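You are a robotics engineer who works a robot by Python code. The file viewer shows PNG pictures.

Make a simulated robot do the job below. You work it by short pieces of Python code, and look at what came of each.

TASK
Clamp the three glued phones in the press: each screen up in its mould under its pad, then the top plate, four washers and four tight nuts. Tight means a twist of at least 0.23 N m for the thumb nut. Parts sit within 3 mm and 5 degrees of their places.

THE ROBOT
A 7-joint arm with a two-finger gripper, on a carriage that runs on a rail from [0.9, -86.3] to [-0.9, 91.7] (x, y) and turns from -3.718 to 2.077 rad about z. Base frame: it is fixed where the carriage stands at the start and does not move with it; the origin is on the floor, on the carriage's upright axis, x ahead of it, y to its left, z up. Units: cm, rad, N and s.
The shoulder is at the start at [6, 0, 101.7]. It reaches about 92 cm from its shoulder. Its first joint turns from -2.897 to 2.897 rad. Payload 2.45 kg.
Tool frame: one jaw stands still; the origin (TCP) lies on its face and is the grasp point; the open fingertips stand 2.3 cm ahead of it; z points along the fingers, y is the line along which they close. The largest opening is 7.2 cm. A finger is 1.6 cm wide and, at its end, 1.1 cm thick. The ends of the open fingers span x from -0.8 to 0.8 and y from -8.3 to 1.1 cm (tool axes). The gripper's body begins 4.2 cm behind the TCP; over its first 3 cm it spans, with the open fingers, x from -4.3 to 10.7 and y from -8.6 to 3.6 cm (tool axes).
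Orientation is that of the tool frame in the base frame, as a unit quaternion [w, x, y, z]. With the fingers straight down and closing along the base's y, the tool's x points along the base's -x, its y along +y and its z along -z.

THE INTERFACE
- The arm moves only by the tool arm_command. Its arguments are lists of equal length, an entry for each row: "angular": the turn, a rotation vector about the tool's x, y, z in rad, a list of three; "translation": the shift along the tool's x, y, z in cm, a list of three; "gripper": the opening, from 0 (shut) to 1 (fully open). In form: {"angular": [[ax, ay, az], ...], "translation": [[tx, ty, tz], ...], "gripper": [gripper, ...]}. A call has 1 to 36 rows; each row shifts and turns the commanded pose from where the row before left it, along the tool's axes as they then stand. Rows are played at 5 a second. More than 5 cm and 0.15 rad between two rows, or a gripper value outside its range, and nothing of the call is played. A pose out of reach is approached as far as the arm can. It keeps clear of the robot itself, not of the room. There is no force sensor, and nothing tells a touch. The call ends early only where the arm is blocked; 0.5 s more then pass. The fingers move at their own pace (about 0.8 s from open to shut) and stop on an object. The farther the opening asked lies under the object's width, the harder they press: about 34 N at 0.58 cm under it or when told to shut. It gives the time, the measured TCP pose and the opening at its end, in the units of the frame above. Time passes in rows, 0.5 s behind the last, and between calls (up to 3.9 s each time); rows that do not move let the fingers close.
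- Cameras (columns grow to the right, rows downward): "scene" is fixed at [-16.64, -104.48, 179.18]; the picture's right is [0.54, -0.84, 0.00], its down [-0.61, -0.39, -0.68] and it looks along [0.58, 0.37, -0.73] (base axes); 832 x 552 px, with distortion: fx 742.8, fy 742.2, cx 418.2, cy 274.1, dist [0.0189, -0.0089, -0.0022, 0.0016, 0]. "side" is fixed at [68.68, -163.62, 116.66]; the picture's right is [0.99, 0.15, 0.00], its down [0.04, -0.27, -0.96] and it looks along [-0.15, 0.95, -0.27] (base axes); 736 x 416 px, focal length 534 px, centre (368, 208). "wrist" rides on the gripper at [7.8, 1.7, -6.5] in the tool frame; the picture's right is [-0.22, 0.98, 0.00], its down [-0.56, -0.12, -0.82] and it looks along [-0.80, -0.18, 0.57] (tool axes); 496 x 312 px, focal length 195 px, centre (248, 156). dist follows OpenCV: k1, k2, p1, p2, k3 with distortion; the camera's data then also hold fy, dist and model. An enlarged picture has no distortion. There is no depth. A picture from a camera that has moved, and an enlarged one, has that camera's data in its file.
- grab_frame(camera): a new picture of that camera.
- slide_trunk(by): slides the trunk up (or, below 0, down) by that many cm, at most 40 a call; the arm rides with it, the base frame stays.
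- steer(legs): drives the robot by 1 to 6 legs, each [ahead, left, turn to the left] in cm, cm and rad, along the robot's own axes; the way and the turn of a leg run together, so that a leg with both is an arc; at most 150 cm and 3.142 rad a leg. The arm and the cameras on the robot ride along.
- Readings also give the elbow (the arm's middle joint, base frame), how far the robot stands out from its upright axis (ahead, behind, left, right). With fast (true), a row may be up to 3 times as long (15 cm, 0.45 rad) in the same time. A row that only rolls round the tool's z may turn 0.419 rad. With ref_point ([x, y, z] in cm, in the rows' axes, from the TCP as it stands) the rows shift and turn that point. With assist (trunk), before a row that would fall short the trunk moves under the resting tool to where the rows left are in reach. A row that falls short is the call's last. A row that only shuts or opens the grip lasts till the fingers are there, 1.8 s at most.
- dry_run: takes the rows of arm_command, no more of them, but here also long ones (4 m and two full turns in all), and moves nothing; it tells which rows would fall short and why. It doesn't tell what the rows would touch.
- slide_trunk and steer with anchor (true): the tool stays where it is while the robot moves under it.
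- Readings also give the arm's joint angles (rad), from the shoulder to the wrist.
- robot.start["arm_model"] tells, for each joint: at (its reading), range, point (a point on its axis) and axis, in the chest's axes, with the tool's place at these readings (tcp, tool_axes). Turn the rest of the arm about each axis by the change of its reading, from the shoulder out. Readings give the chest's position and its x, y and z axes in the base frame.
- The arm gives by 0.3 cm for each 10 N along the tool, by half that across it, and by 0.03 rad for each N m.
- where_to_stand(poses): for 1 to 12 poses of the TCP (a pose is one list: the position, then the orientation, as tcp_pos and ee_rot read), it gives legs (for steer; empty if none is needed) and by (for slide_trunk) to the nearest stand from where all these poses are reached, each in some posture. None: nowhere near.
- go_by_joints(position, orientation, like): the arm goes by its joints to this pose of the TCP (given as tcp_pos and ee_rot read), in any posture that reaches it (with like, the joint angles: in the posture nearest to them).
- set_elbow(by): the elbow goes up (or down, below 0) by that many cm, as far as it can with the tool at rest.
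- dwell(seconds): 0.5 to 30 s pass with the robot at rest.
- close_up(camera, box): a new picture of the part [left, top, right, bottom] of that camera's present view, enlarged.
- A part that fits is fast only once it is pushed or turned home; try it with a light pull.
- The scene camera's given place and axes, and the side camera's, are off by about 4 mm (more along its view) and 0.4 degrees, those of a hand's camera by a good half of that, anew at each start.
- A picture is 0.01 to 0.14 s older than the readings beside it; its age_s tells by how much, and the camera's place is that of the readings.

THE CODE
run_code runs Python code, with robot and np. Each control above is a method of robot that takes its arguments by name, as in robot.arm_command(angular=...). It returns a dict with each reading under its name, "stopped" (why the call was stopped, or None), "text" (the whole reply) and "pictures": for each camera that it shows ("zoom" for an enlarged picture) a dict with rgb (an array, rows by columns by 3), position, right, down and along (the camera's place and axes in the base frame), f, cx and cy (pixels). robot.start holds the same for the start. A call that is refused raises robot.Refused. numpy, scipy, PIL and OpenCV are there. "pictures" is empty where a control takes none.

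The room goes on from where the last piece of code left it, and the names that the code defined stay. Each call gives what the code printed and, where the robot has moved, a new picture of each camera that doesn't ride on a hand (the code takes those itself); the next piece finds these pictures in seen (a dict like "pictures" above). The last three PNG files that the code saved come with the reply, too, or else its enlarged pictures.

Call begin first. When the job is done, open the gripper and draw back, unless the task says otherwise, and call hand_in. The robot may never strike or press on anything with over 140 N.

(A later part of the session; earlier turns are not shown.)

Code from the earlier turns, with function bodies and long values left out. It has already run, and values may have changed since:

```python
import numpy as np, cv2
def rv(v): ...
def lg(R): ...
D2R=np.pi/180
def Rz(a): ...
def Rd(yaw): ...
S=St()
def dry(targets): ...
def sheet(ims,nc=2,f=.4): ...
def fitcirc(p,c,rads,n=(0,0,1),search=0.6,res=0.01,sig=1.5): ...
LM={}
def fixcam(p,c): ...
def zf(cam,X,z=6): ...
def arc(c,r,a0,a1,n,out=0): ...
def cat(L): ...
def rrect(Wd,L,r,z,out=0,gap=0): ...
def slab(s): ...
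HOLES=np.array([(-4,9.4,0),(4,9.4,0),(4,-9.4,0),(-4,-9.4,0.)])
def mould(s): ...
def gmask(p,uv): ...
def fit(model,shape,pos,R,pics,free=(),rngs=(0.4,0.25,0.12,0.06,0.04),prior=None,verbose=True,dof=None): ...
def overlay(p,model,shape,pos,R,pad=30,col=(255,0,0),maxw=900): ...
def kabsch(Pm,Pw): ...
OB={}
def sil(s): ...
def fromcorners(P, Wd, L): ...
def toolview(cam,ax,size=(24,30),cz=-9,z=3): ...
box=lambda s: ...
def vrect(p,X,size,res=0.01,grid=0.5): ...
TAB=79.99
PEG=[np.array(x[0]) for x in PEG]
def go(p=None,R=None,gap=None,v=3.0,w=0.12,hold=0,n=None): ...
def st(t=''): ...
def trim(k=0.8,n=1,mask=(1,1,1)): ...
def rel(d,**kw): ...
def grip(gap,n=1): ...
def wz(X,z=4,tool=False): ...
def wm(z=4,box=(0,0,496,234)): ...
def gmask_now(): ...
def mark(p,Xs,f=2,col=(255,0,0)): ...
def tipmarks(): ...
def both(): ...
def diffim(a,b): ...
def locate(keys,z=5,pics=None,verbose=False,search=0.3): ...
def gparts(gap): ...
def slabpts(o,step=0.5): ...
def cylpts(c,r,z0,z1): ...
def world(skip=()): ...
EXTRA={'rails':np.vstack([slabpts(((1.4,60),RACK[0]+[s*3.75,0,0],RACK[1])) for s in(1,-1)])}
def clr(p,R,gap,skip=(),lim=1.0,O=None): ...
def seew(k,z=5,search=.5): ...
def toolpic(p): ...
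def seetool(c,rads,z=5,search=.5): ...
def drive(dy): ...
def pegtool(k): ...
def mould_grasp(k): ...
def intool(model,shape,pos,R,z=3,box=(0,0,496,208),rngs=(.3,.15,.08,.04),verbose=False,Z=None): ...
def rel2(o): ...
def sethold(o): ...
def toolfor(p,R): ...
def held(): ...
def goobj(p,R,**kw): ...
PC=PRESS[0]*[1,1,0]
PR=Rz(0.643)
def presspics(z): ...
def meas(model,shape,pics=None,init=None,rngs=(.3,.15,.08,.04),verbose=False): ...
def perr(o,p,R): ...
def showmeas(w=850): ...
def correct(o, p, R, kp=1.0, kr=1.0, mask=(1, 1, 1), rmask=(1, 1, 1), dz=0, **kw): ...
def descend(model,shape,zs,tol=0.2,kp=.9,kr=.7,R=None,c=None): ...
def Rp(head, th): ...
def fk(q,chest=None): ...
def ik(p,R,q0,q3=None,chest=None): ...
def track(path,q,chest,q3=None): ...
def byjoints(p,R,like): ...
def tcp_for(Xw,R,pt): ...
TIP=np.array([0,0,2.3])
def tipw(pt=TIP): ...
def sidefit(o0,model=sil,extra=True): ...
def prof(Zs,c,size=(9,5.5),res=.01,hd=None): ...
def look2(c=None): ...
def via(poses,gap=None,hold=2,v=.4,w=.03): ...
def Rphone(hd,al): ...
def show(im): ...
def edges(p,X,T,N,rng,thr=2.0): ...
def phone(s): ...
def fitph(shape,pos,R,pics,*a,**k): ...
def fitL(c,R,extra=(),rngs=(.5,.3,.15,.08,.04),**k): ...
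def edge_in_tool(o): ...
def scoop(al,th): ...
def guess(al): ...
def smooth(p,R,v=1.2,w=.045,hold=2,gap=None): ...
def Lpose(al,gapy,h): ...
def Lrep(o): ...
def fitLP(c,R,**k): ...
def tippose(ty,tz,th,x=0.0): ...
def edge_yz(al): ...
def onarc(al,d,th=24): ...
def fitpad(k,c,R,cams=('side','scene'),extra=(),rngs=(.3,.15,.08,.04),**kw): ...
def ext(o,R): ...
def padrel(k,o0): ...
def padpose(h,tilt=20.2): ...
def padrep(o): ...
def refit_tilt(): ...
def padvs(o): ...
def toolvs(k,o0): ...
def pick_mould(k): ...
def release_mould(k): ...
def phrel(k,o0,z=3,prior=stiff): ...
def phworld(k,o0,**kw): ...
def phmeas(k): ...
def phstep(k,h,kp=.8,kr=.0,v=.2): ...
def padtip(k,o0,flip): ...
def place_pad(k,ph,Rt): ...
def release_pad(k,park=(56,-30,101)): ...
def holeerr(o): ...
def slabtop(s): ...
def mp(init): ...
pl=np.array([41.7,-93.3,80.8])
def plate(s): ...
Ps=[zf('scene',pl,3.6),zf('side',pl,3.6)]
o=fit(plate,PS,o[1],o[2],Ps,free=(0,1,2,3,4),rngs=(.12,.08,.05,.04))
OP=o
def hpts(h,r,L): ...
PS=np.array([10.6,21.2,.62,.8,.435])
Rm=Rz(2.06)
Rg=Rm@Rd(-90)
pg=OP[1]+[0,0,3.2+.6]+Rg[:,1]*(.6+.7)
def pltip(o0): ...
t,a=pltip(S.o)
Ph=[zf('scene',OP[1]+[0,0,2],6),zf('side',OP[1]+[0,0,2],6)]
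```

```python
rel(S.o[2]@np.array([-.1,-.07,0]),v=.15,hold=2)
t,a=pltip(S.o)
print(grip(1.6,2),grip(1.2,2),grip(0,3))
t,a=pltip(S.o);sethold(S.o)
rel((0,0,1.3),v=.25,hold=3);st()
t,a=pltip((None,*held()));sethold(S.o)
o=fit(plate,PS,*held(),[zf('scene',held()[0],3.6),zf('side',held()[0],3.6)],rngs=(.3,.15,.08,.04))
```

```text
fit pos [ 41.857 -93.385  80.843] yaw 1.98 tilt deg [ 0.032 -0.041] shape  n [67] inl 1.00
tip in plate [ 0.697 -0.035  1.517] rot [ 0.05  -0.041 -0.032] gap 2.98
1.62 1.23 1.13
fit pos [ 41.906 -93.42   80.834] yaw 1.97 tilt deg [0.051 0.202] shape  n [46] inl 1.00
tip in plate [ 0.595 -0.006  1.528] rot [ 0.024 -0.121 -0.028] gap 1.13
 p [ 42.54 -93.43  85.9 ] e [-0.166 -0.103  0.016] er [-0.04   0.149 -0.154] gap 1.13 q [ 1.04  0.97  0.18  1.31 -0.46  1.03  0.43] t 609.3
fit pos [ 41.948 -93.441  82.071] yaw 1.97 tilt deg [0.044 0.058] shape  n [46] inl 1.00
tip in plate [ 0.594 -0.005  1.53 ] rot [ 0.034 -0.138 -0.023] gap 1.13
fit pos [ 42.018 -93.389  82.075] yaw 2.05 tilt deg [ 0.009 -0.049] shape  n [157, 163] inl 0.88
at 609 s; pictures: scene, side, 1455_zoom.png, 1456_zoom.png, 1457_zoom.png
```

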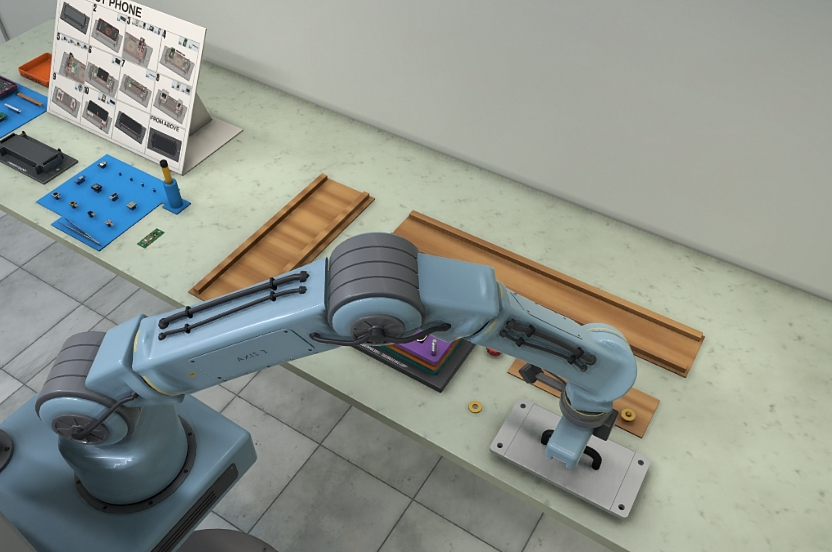

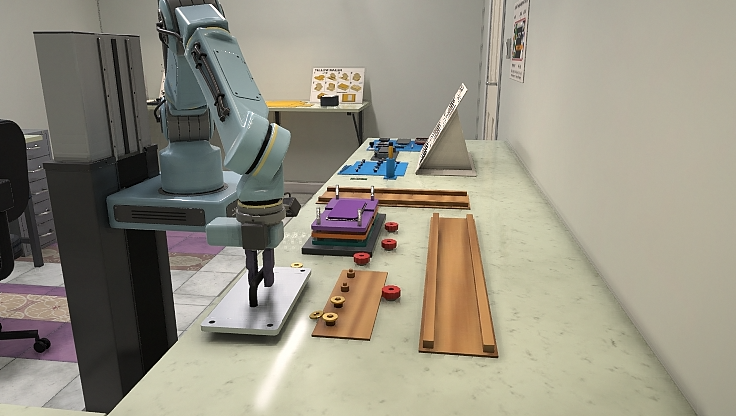

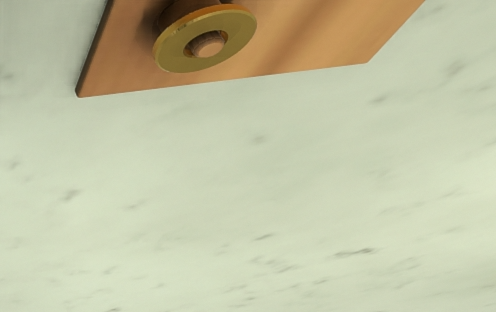

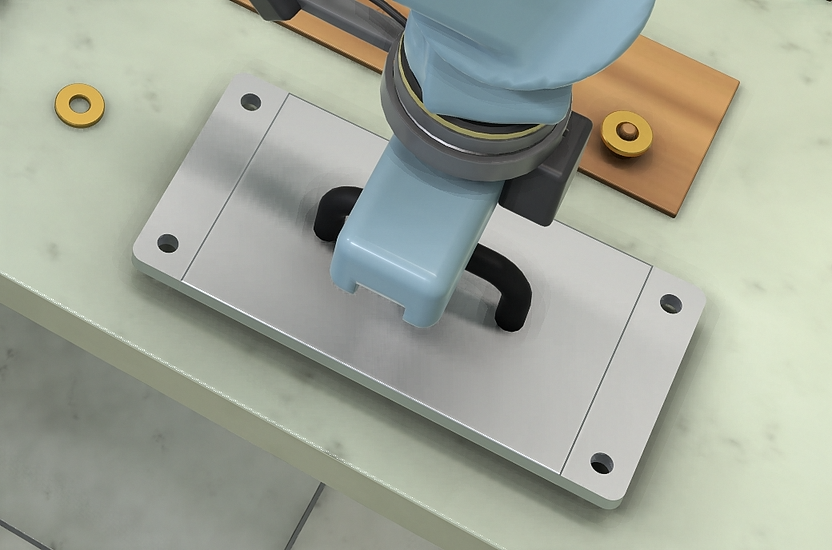

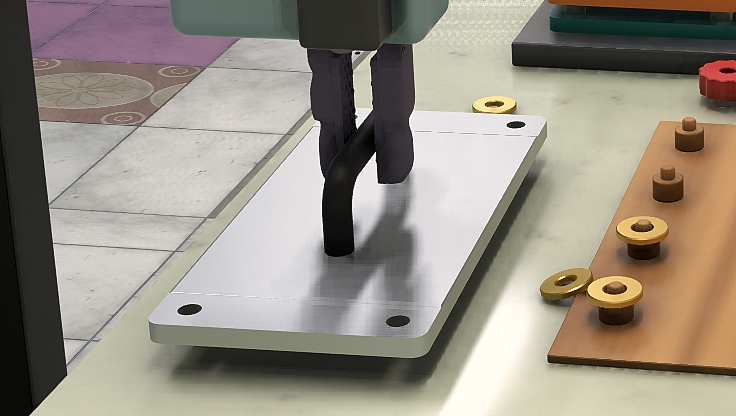

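```python
sethold(o)
smooth(S.tp+[0,0,13],S.tR,v=1.5)
smooth(*toolfor(PC+[0,0,95],PR),v=1.6)
smooth(*toolfor(PC+[0,0,90.6],PR),v=.8);st()
o=meas(plate,PS,rngs=(.4,.2,.1,.05),verbose=True);print(perr(o,PC,PR));print(holeerr(o))
print('in hand',S.R.T@(o[1]-S.p)-S.h[0],lg(S.h[1].T@S.R.T@o[2])/D2R)
show(sheet([overlay(p,plate,*o) for p in S.pics],2,1))
```

```text
p [ 49.02 -59.02  94.46] e [-0.089 -0.188  0.035] er [-0.235  0.032 -0.048] gap 1.13 q [ 0.55  0.51  0.25  1.98 -0.4   0.78  1.17] t 622.4
fit pos [ 48.48  -58.887  90.621] yaw 0.65 tilt deg [-0.328 -0.01 ] shape  n [168, 151] inl 0.91
(array([-0.104, -0.108, 90.621]), array([-0.328, -0.01 ,  0.004]))
(array([0.154, 0.154, 0.153, 0.153]), array([89.767, 89.767, 89.875, 89.874]))
in hand [ 0.095 -0.013  0.014] [-0.093 -0.041  0.052]
at 622 s; pictures: scene, side, v071.png
```

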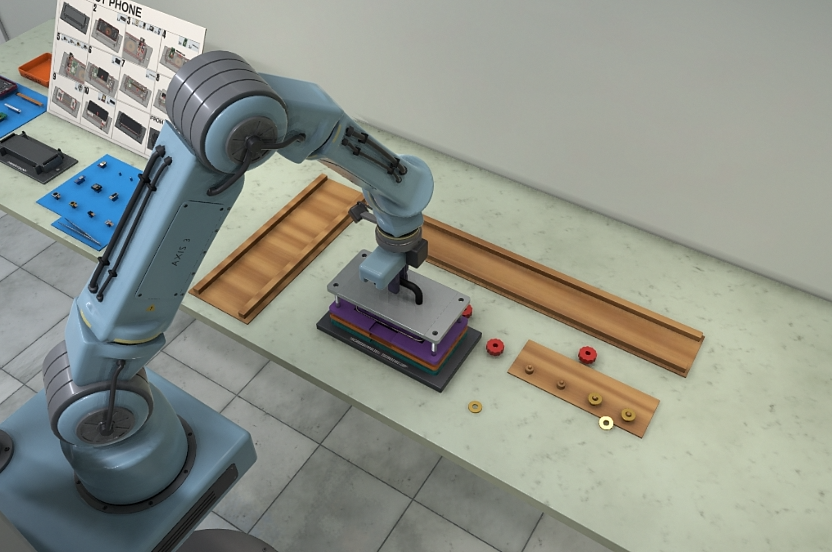

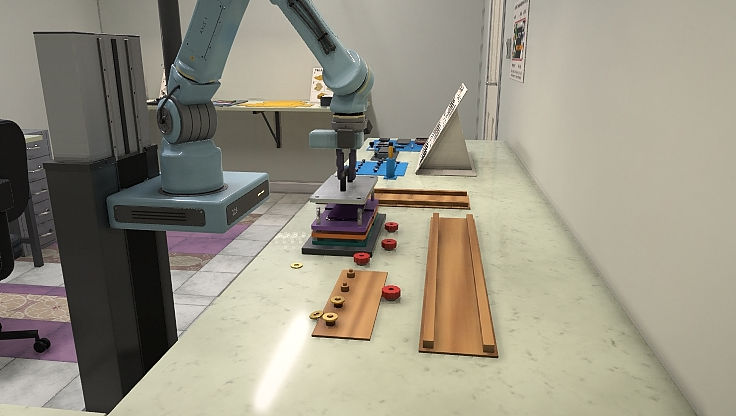

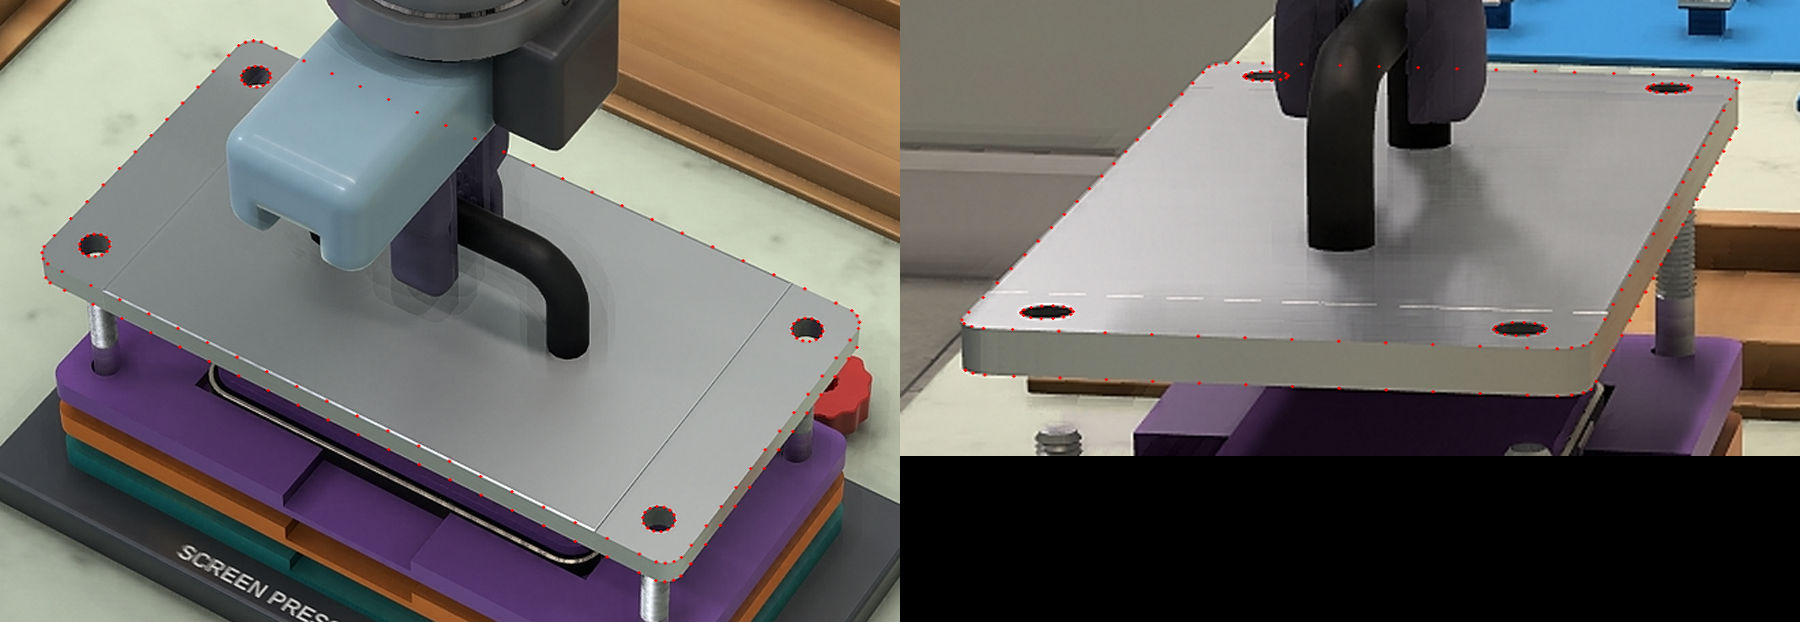

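```python
sethold(o)
descend(plate,PS,[90.1],kp=.8,kr=.8);print(holeerr(S.o))
descend(plate,PS,[89.8,89.6],kp=.6,kr=.2);print(holeerr(S.o))
show(sheet([overlay(p,plate,*S.o) for p in S.pics],2,1))
```

```text
90.1 [-0.135 -0.075  0.025] [0.116 0.266 0.005] in hand [-0.184 -0.006 -0.012] [ 0.04   0.031 -0.081]
(array([0.158, 0.158, 0.156, 0.156]), array([89.363, 89.326, 89.287, 89.324]))
89.8 [-0.157  0.004  0.021] [ 0.105  0.247 -0.007] in hand [-0.114 -0.056  0.103] [ 0.029  0.012 -0.092]
89.6 [ 0.026 -0.032  0.061] [0.097 0.249 0.014] in hand [-0.13  -0.004  0.082] [ 0.021  0.014 -0.071]
(array([0.038, 0.036, 0.039, 0.04 ]), array([88.895, 88.861, 88.828, 88.862]))
at 625 s; pictures: scene, side, v072.png
```

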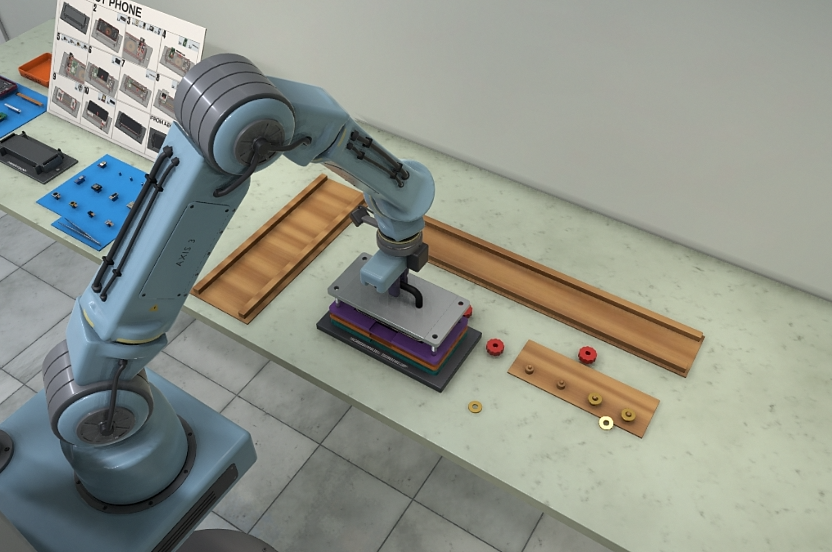

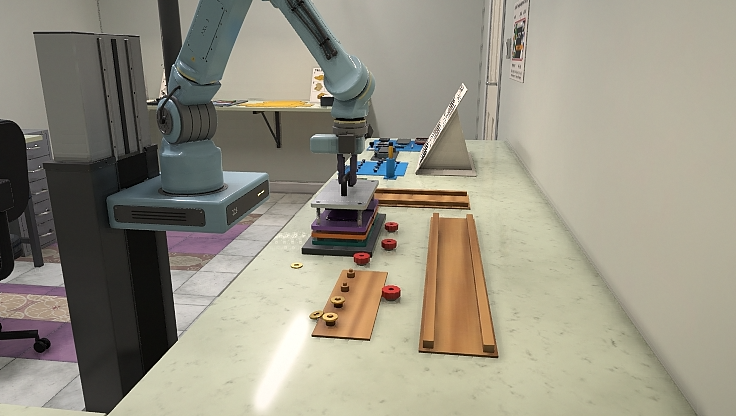

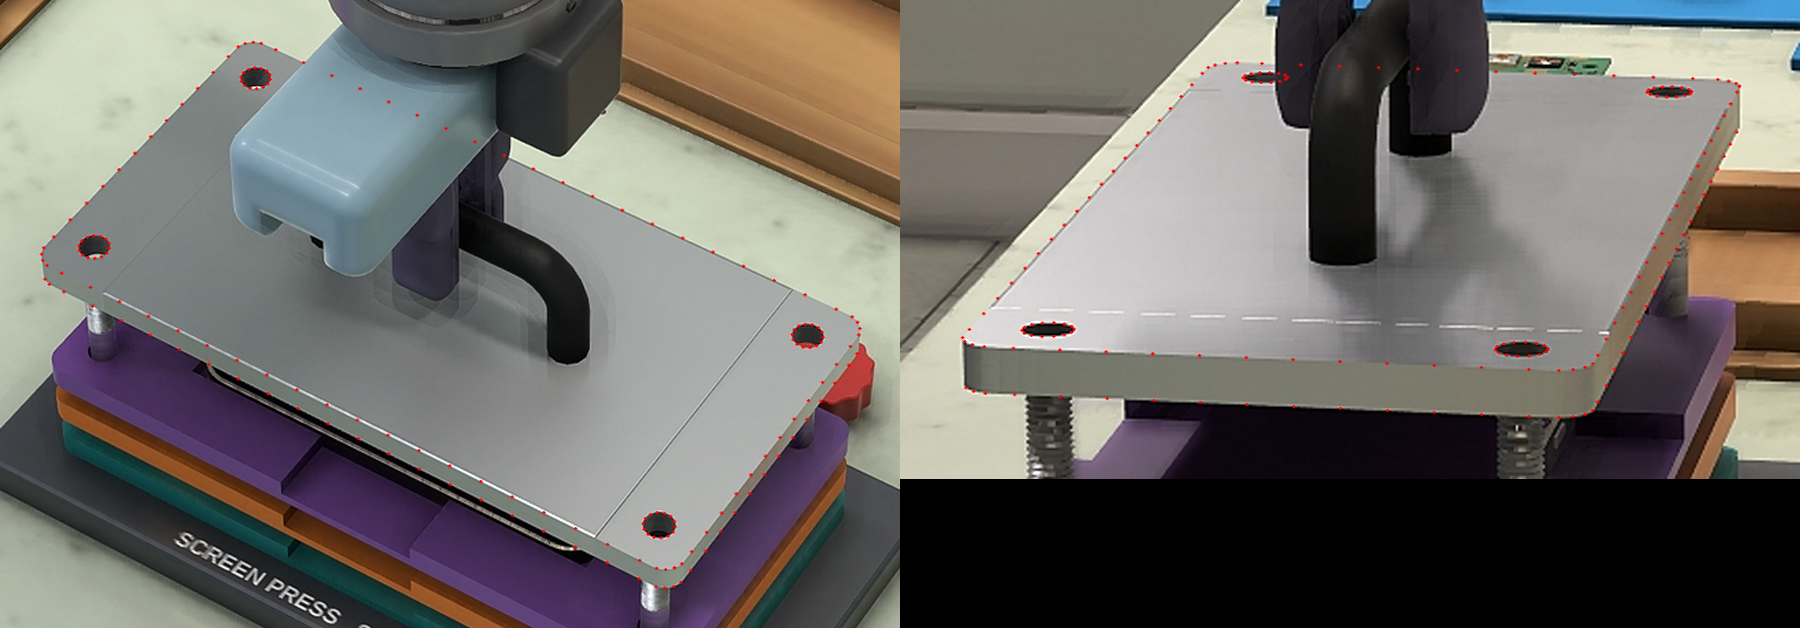

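```python
ok=descend(plate,PS,[89.4,89.15,88.85,88.4,87.9,87.4,87.0,86.8],tol=.15,kp=.4,kr=.1);print(ok,holeerr(S.o))
show(sheet([overlay(p,plate,*S.o) for p in S.pics],2,1))
```

```text
89.4 [-0.042 -0.076 -0.089] [0.087 0.205 0.019] in hand [-0.213 -0.113 -0.017] [ 0.01  -0.03  -0.066]
89.15 [0.013 0.052 0.05 ] [0.075 0.222 0.012] in hand [-0.205 -0.099 -0.086] [-0.001 -0.013 -0.073]
88.85 [0.061 0.045 0.01 ] [0.081 0.242 0.008] in hand [-0.103 -0.049  0.044] [ 0.005  0.008 -0.077]
88.4 [ 0.058  0.015 -0.039] [0.077 0.316 0.006] in hand [-0.162 -0.022 -0.047] [ 0.002  0.082 -0.079]
87.9 [ 0.056 -0.014  0.007] [0.074 0.422 0.007] in hand [-0.177  0.06  -0.054] [ 0.081  0.106 -0.078]
87.4 [ 0.002 -0.065  0.004] [0.108 0.381 0.015] in hand [-0.063 -0.077 -0.06 ] [ 0.033  0.146 -0.07 ]
87.0 [-0.011  0.046 -0.018] [-0.387  0.036  0.031] in hand [-0.157 -0.134 -0.002] [ 0.185  0.127 -0.135]
86.8 [0.018 0.032 0.043] [-0.366  0.072  0.014] in hand [-0.002 -0.082 -0.043] [ 0.044  0.164 -0.152]
True (array([0.03 , 0.031, 0.034, 0.033]), array([85.989, 85.978, 86.098, 86.108]))
at 631 s; pictures: scene, side, v073.png
```

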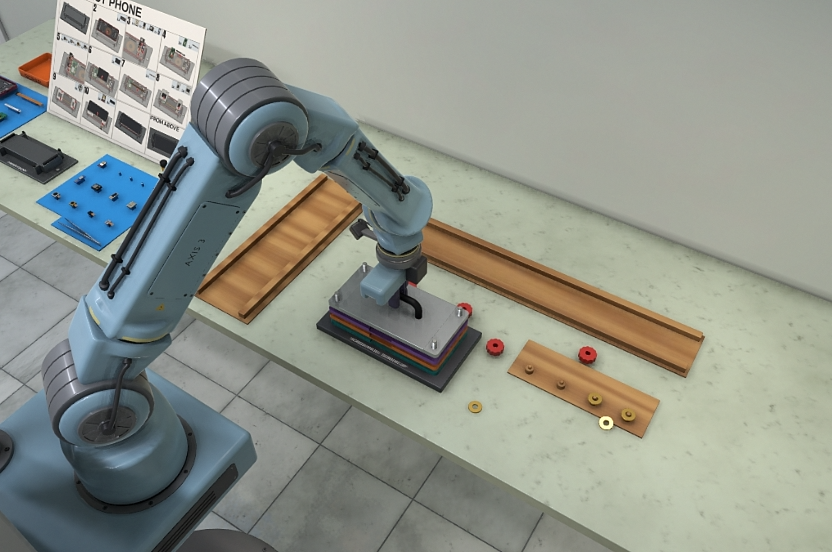

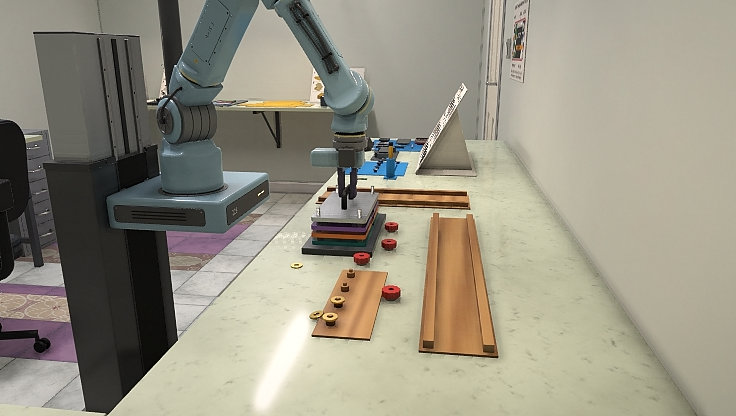

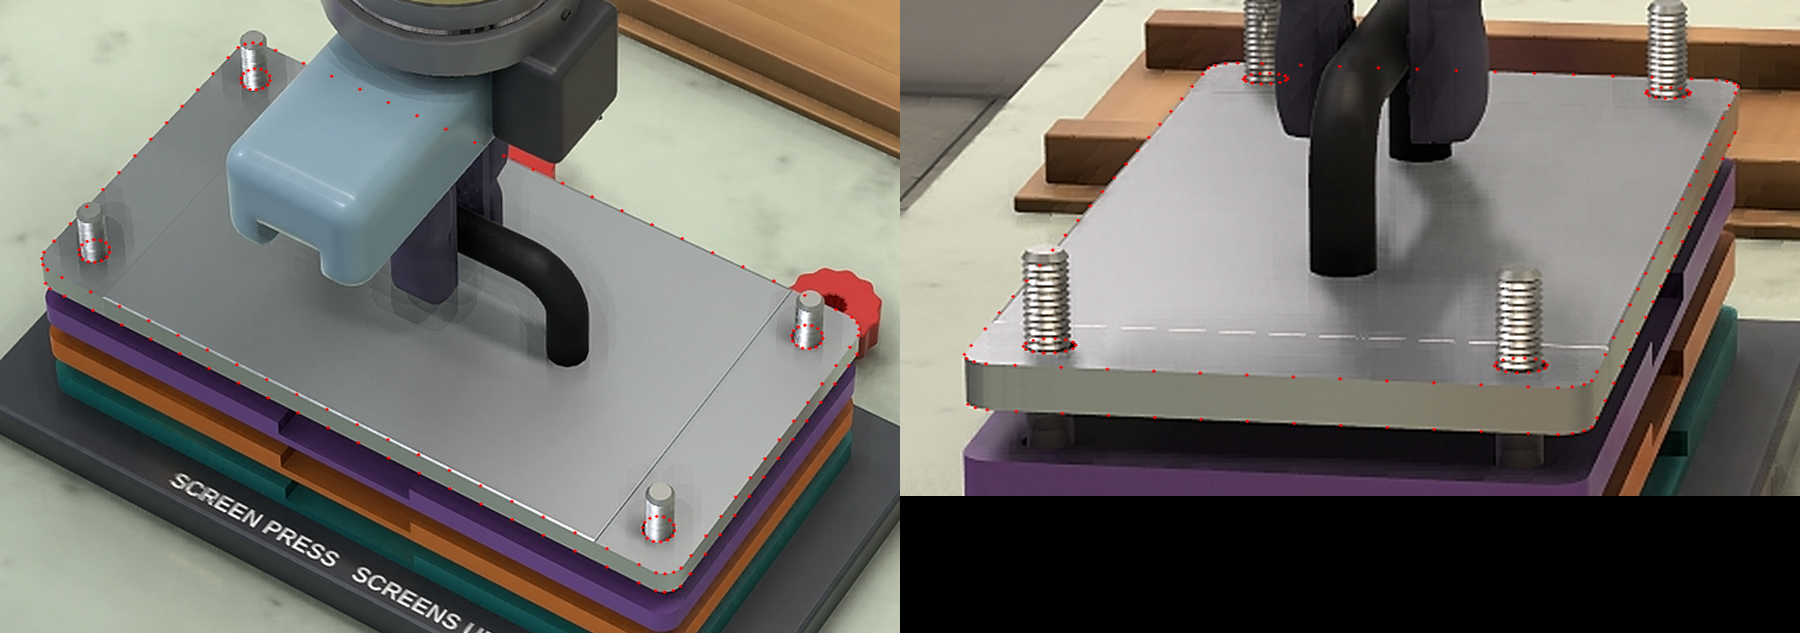

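```python
descend(plate,PS,[86.64],tol=.15,kp=.2,kr=.1)
rel((0,0,-.08),v=.1,hold=2);o=meas(plate,PS,init=(S.o[1],S.o[2]));print(perr(o,PC,PR))
grip(1.0,1);grip(3.0,3);rel(S.tR[:,1]*.8,v=.25);rel((0,0,3.5),v=.7);rel((0,0,6),v=2,hold=1)
o=meas(plate,PS,init=(o[1],o[2]),verbose=True);print(perr(o,PC,PR));OB['plate']=o
show(sheet([overlay(p,plate,*S.o) for p in S.pics],2,1))
print(LM,PEG)
print(EXTRA.keys(),TIP)
```

```text
86.64 [0.034 0.017 0.066] [-0.308  0.059  0.002] in hand [-0.136 -0.138  0.094] [ 0.102  0.15  -0.164]
(array([ 0.025,  0.028, 86.668]), array([-0.044, -0.047,  0.006]))
fit pos [ 48.591 -58.74   86.648] yaw 0.67 tilt deg [-0.01  -0.035] shape  n [172, 154] inl 0.78
(array([ 0.006,  0.039, 86.648]), array([-0.01 , -0.035,  0.024]))
{'p0': [array([ 37.642, -19.487,  82.366]), [0.45], (0, 0, 1)], 'p1': [array([ 45.642, -19.398,  82.376]), [0.45], (0, 0, 1)], 'p2': [array([ 45.856, -38.2  ,  82.374]), [0.45], (0, 0, 1)], 'p3': [array([ 37.858, -38.287,  82.365]), [0.45], (0, 0, 1)], 't0': [array([ 52.748, -15.002,  82.373]), [0.65], (0, 0, 1)], 't1': [array([ 60.658, -16.191,  82.378]), [0.65], (0, 0, 1)], 't2': [array([ 57.867, -34.782,  82.382]), [0.65], (0, 0, 1)], 't3': [array([ 49.956, -33.593,  82.375]), [0.65], (0, 0, 1)], 'o0': [array([ 67.284, -12.834,  81.071]), [0.55], (0, 0.129, 0.992)], 'o1': [array([ 75.227, -11.889,  80.957]), [0.55], (0, 0.129, 0.992)], 'o2': [array([ 77.464, -30.384,  83.474]), [0.55], (0, 0.129, 0.992)], 'o3': [array([ 69.519, -31.325,  83.601]), [0.55], (0, 0.129, 0.992)], 'w1': [array([ 53.51 , -97.968,  81.45 ]), [0.44, 1.08], (0, 0, 1)], 'w2': [array([ 53.45 , -92.385,  81.45 ]), [0.44, 1.08], (0, 0, 1)], 'w3': [array([ 42.669, -77.193,  80.251]), [0.44, 1.08], (0, 0, 1)], 'n1': [array([ 57.413, -54.956,  81.637]), [0.41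], (0, 0, 1)], 'n2': [array([ 58.122, -66.04 ,  81.641]), [0.41], (0, 0, 1)], 'n3': [array([ 54.073, -74.446,  81.648]), [0.41], (0, 0, 1)], 'n4': [array([ 60.931, -88.001,  81.63 ]), [0.41], (0, 0, 1)], 's0': [array([ 44.478, -49.425,  88.599]), [0.3], (0, 0, 1)], 's1': [array([ 52.479, -49.337,  88.601]), [0.3], (0, 0, 1)], 's2': [array([ 52.69 , -68.134,  88.607]), [0.3], (0, 0, 1)], 's3': [array([ 44.692, -68.221,  88.599]), [0.3], (0, 0, 1)]} [array([ 53.328, -81.194,  81.73 ]), array([ 53.395, -86.779,  81.68 ]), array([ 53.45 , -92.385,  81.709]), array([ 53.51 , -97.968,  81.67 ])]
dict_keys(['rails', 'handle', 'board']) [0.  0.  2.3]
at 638 s; pictures: scene, side, v074.png
```

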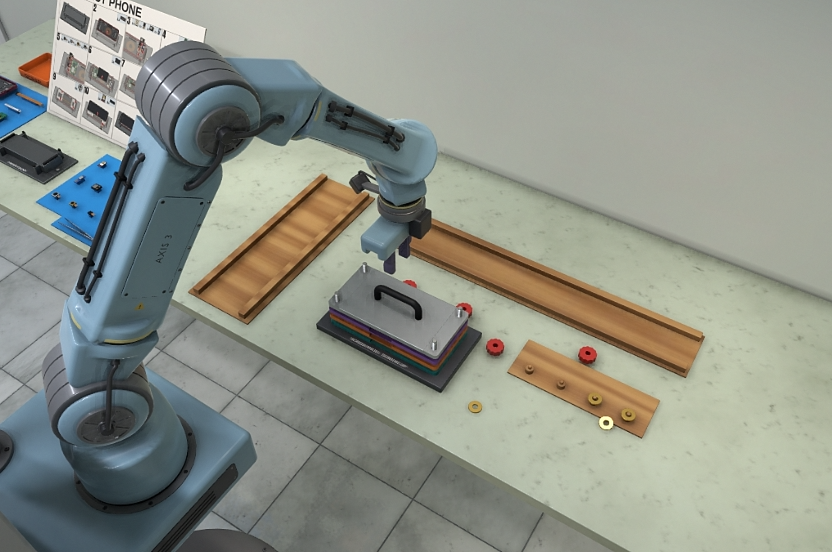

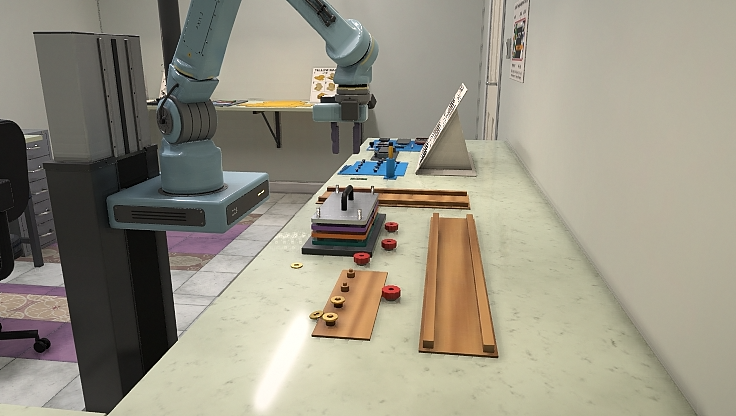

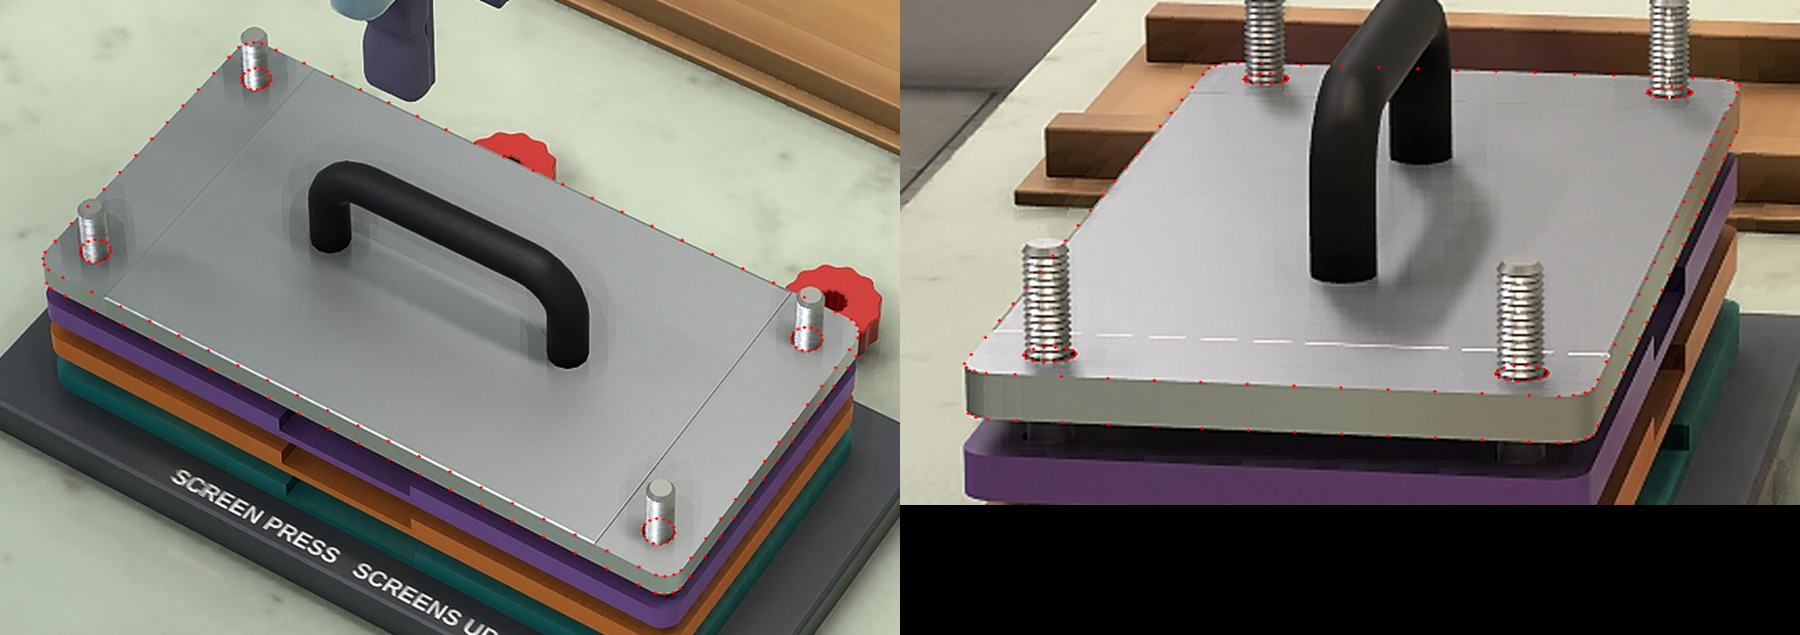

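```python
PLZ=86.65
hp=[PC+PR@np.array([x,y,z]) for y in np.linspace(-4.6,4.6,24) for x in(-.6,0,.6) for z in np.linspace(PLZ,PLZ+3.8,6)]
EXTRA['handle']=np.array(hp)
for k in ('w1','w2','w3'):
    P=zf('scene',LM[k][0],6);X,sc,vis=fitcirc(P,LM[k][0],LM[k][1],search=.5);print(k,X,X-LM[k][0],sc)
Rg=Rd(0);c=LM['w3'][0]
pg=np.array([c[0],c[1],TAB+2.3])+Rg[:,1]*1.45
print(clr(pg,Rg,3.0,lim=2.5));print(dry([(pg+[0,0,15],Rg),(pg,Rg)]))
smooth(pg+[0,0,15],Rg,v=2.5,w=.12,gap=3.0)
go(pg+[0,0,2.5],v=1.5,hold=2);trim();st()
t,sc,Z=seew('w3');print(t,sc);show(Z['rgb'])
```

```text
w1 [ 53.523 -98.018  81.45 ] [ 0.012 -0.05   0.   ] 3.4248151779174805
w2 [ 53.494 -92.497  81.45 ] [ 0.044 -0.111  0.   ] 3.524277925491333
w3 [ 42.659 -77.187  80.251] [-0.01   0.006  0.   ] 3.379060983657837
{'table:fix': 0.0, 'table:mov': 0.0}
every row is in reach
 p [ 42.55 -75.82  84.93] e [-0.119 -0.077  0.14 ] er [-0.115  0.    -0.115] gap 2.99 q [ 1.05  0.78  0.44  1.89 -0.75  0.69 -0.42] t 646.0
[-0.08  -1.439  4.682] 3.6262505054473877
at 646 s; pictures: scene, side, v075.png
```

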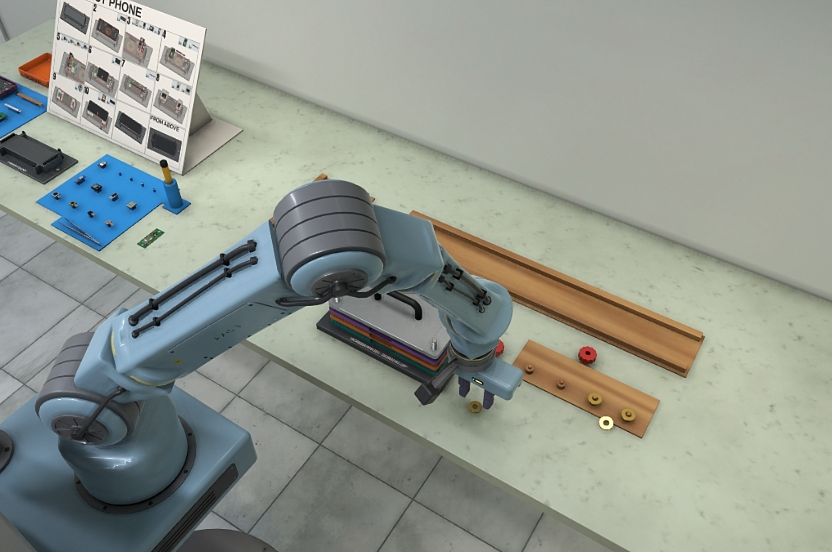

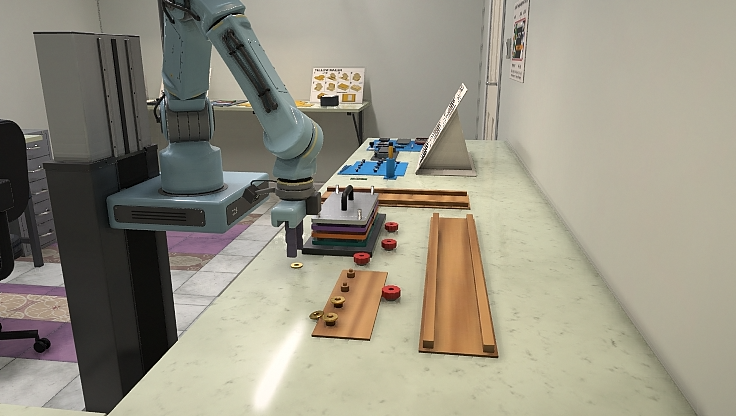

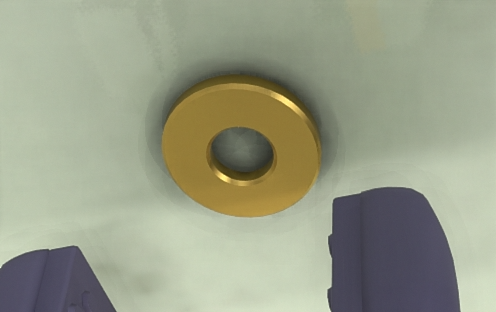

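```python
def toward(t,want,k=1,v=.4):
    rel(S.tR@((np.array(t)-want)*k),v=v,hold=2)
toward(t,np.array([0,-1.45,2.6]),v=.5)
t,sc,Z=seew('w3');print(t,sc)
toward(t,np.array([0,-1.27,2.06]),v=.2)
t,sc,Z=seew('w3');print(t,sc);st()
Zs=zf('side',LM['w3'][0],6)
show(sheet([Z['rgb'],Zs['rgb'][100:320,200:560]],2,2))
```

```text
[ 0.057 -1.381  2.432] 3.5341603755950928
[-0.269 -1.212  2.241] 3.0027949810028076
 p [ 42.59 -76.04  82.49] e [-0.102 -0.197  0.153] er [-0.115  0.    -0.115] gap 2.99 q [ 1.03  0.83  0.4   1.89 -0.77  0.63 -0.39] t 648.4
at 648 s; pictures: scene, side, v076.png
```

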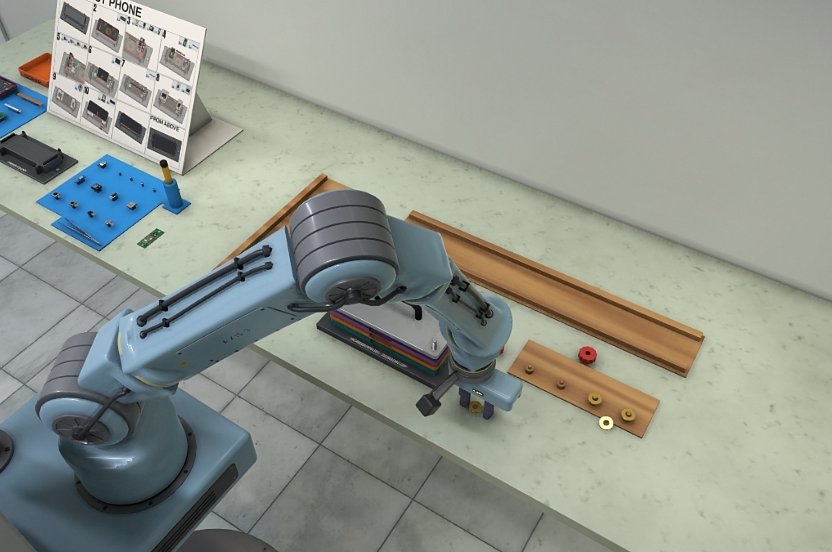

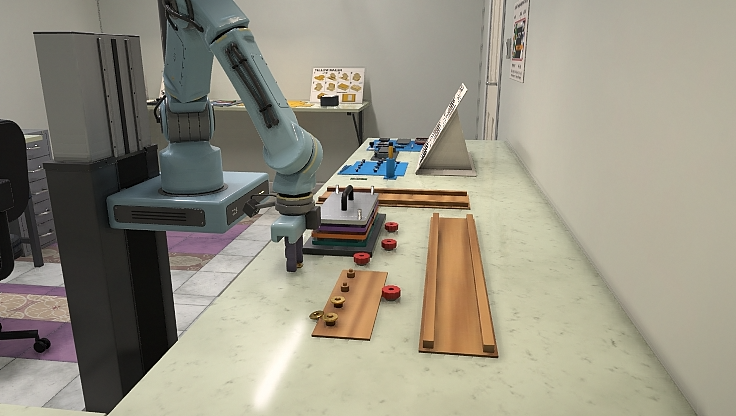

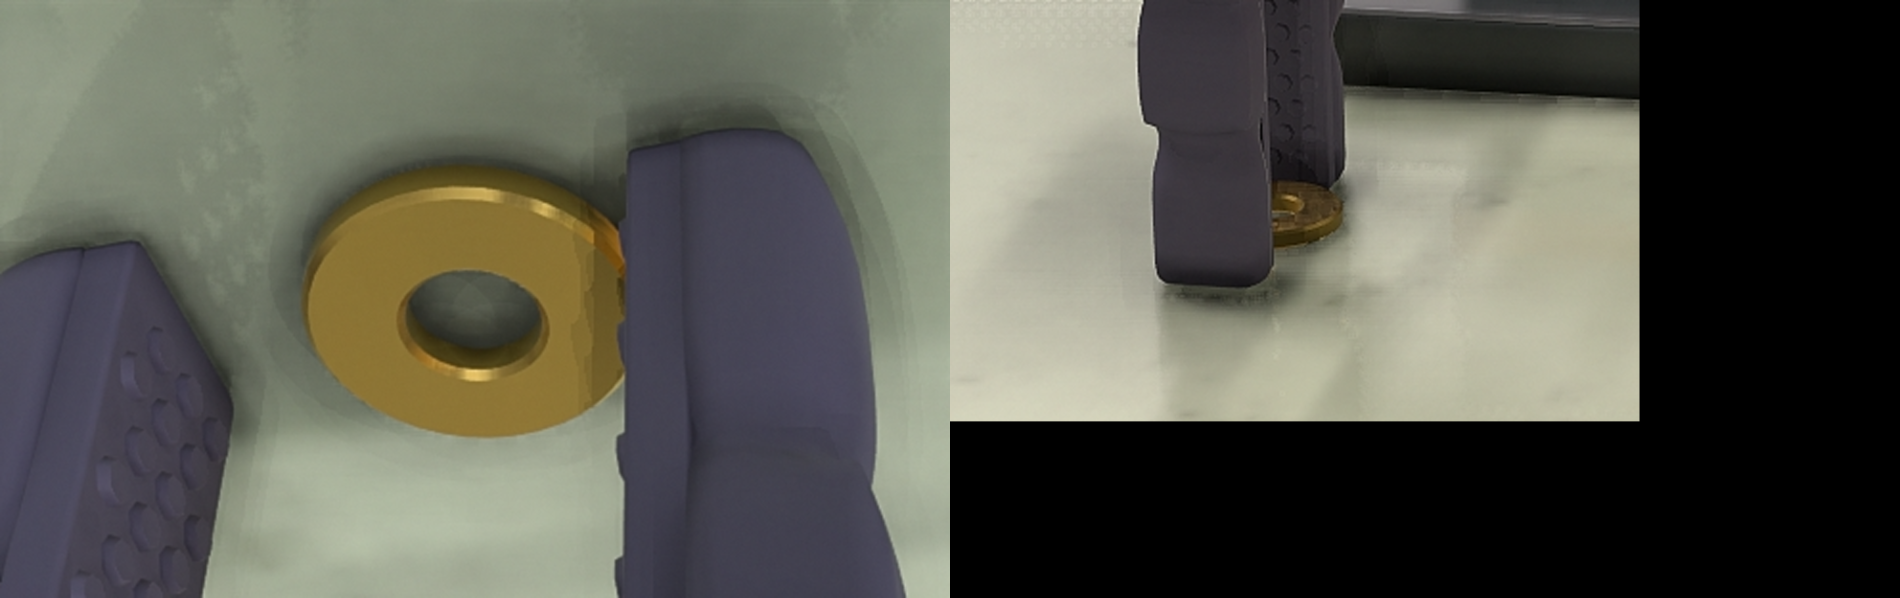

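```python
def washer(s): # R, r, T, chamfer
    return cat([arc((0,0,-s[3]),s[0],0,2*np.pi,40,-1),arc((0,0,-s[2]+s[3]),s[0],0,2*np.pi,40,1),
                arc((0,0,-s[3]),s[1],0,2*np.pi,24,1),arc((0,0,-s[2]+s[3]),s[1],0,2*np.pi,24,-1)])
WS=np.array([1.1,.42,.25,.04])
def wfit(c,R=np.eye(3),pics=None,z=5,tilt=.002,free=(),rngs=(.15,.08,.04,.03),verbose=False,prior=None):
    pics=pics or [wz(c,z)];S.Z=pics[0]
    o=fit(washer,WS,c,R,pics,free=free,rngs=rngs,prior=np.array([3,3,3,tilt,tilt,.001]) if prior is None else prior,verbose=verbose);S.wo=o
    return o
X=S.p+S.R@t
o=wfit(X,verbose=True);print(S.R.T@(o[1]-S.p))
ims=[overlay(S.Z,washer,*o)]
rel(S.tR@np.array([-.17,0.03,.22]),v=.12,hold=2)
t,sc,Z=seew('w3');print(t,sc);st()
o=wfit(S.p+S.R@t,verbose=True);print(S.R.T@(o[1]-S.p))
ims+=[overlay(S.Z,washer,*o)]
Zs=zf('side',LM['w3'][0],6)
show(sheet(ims+[cv2.resize(Zs['rgb'][100:320,260:500],None,fx=2.4,fy=2.4)],3,1))
```

```text
fit pos [ 42.741 -77.208  80.411] yaw -0.00 tilt deg [ 0.004 -0.039] shape  n [45] inl 0.84
[-0.154 -1.163  2.081]
[-0.092 -1.257  2.168] 3.2059030532836914
 p [ 42.63 -75.86  82.42] e [-0.232 -0.047  0.303] er [ 0.     0.115 -0.115] gap 2.99 q [ 1.03  0.84  0.4   1.88 -0.77  0.64 -0.39] t 649.5
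fit pos [ 42.639 -77.084  80.375] yaw -0.00 tilt deg [ 0.003 -0.036] shape  n [46] inl 0.85
[-0.015 -1.224  2.045]
at 650 s; pictures: scene, side, v077.png
```

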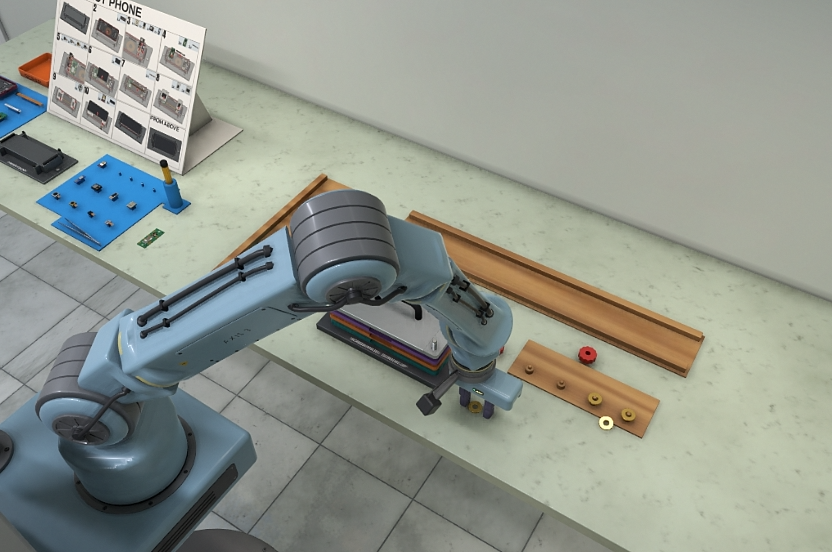

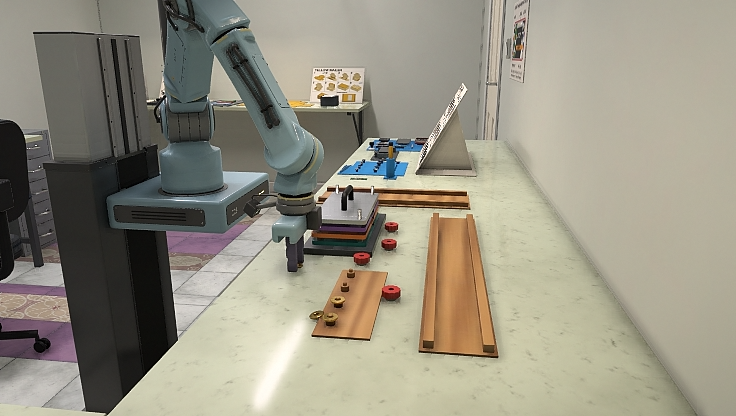

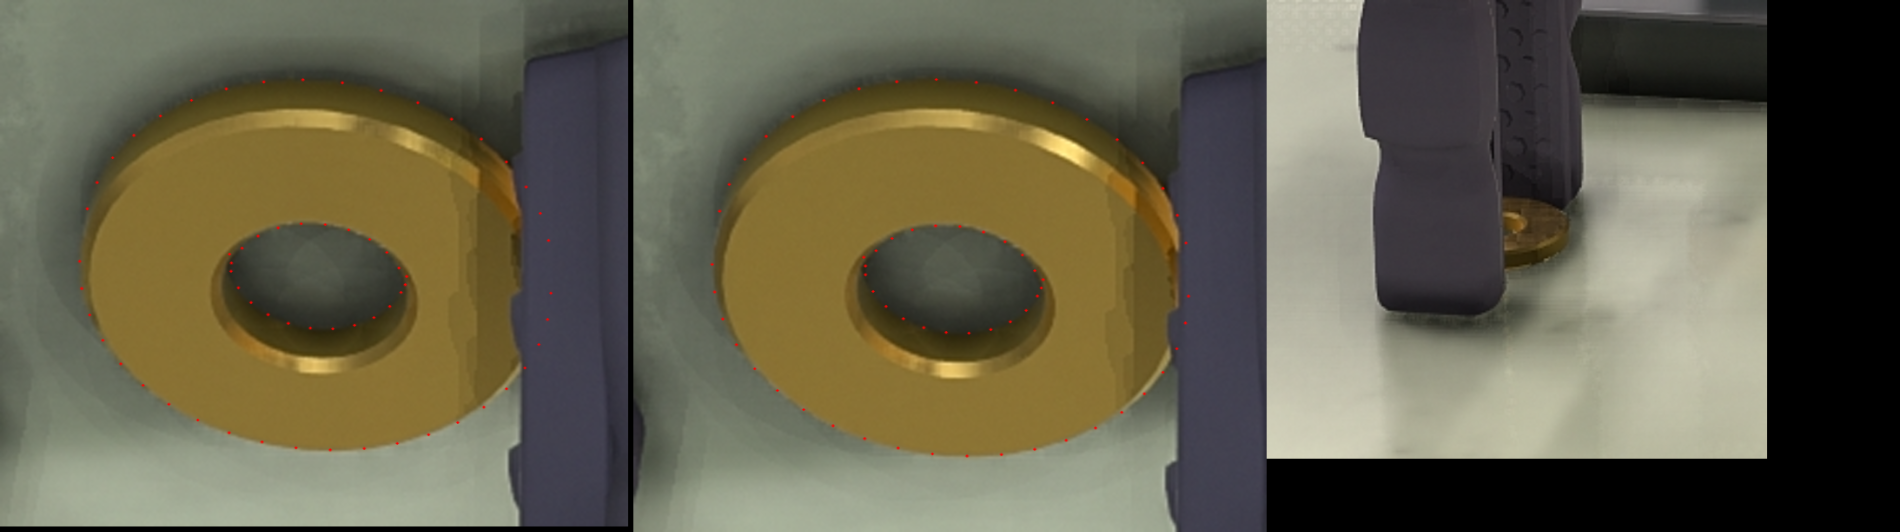

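```python
rel((0,0,.12),v=.1,hold=1)
print(grip(2.4,2),grip(1.85,3))
def wheld(init=(0,-1.08,2.05),tilt=.05):
    o=wfit(S.p+S.R@np.array(init),S.R@Rd(0).T,tilt=tilt);h=S.R.T@(o[1]-S.p);n=S.R.T@o[2][:,2];print('washer in tool',h,'tilt',np.round(n[:2]/D2R,2),'gap',S.gap);return o,h
o,h=wheld()
rel((0,0,1.),v=.3,hold=1);o,h=wheld(h)
rel((0,0,4),v=1,hold=1);o,h=wheld(h)
Zs=zf('side',o[1],6)
show(sheet([overlay(S.Z,washer,*o),overlay(Zs,washer,*o,pad=60)],2,1))
```

```text
2.35 2.07
washer in tool [-0.221 -1.187  2.293] tilt [-2.56  0.11] gap 2.07
washer in tool [ 0.099 -1.052  2.033] tilt [0.25 0.1 ] gap 2.07
washer in tool [ 0.051 -1.072  2.089] tilt [0.7  0.14] gap 2.07
at 655 s; pictures: scene, side, v078.png
```

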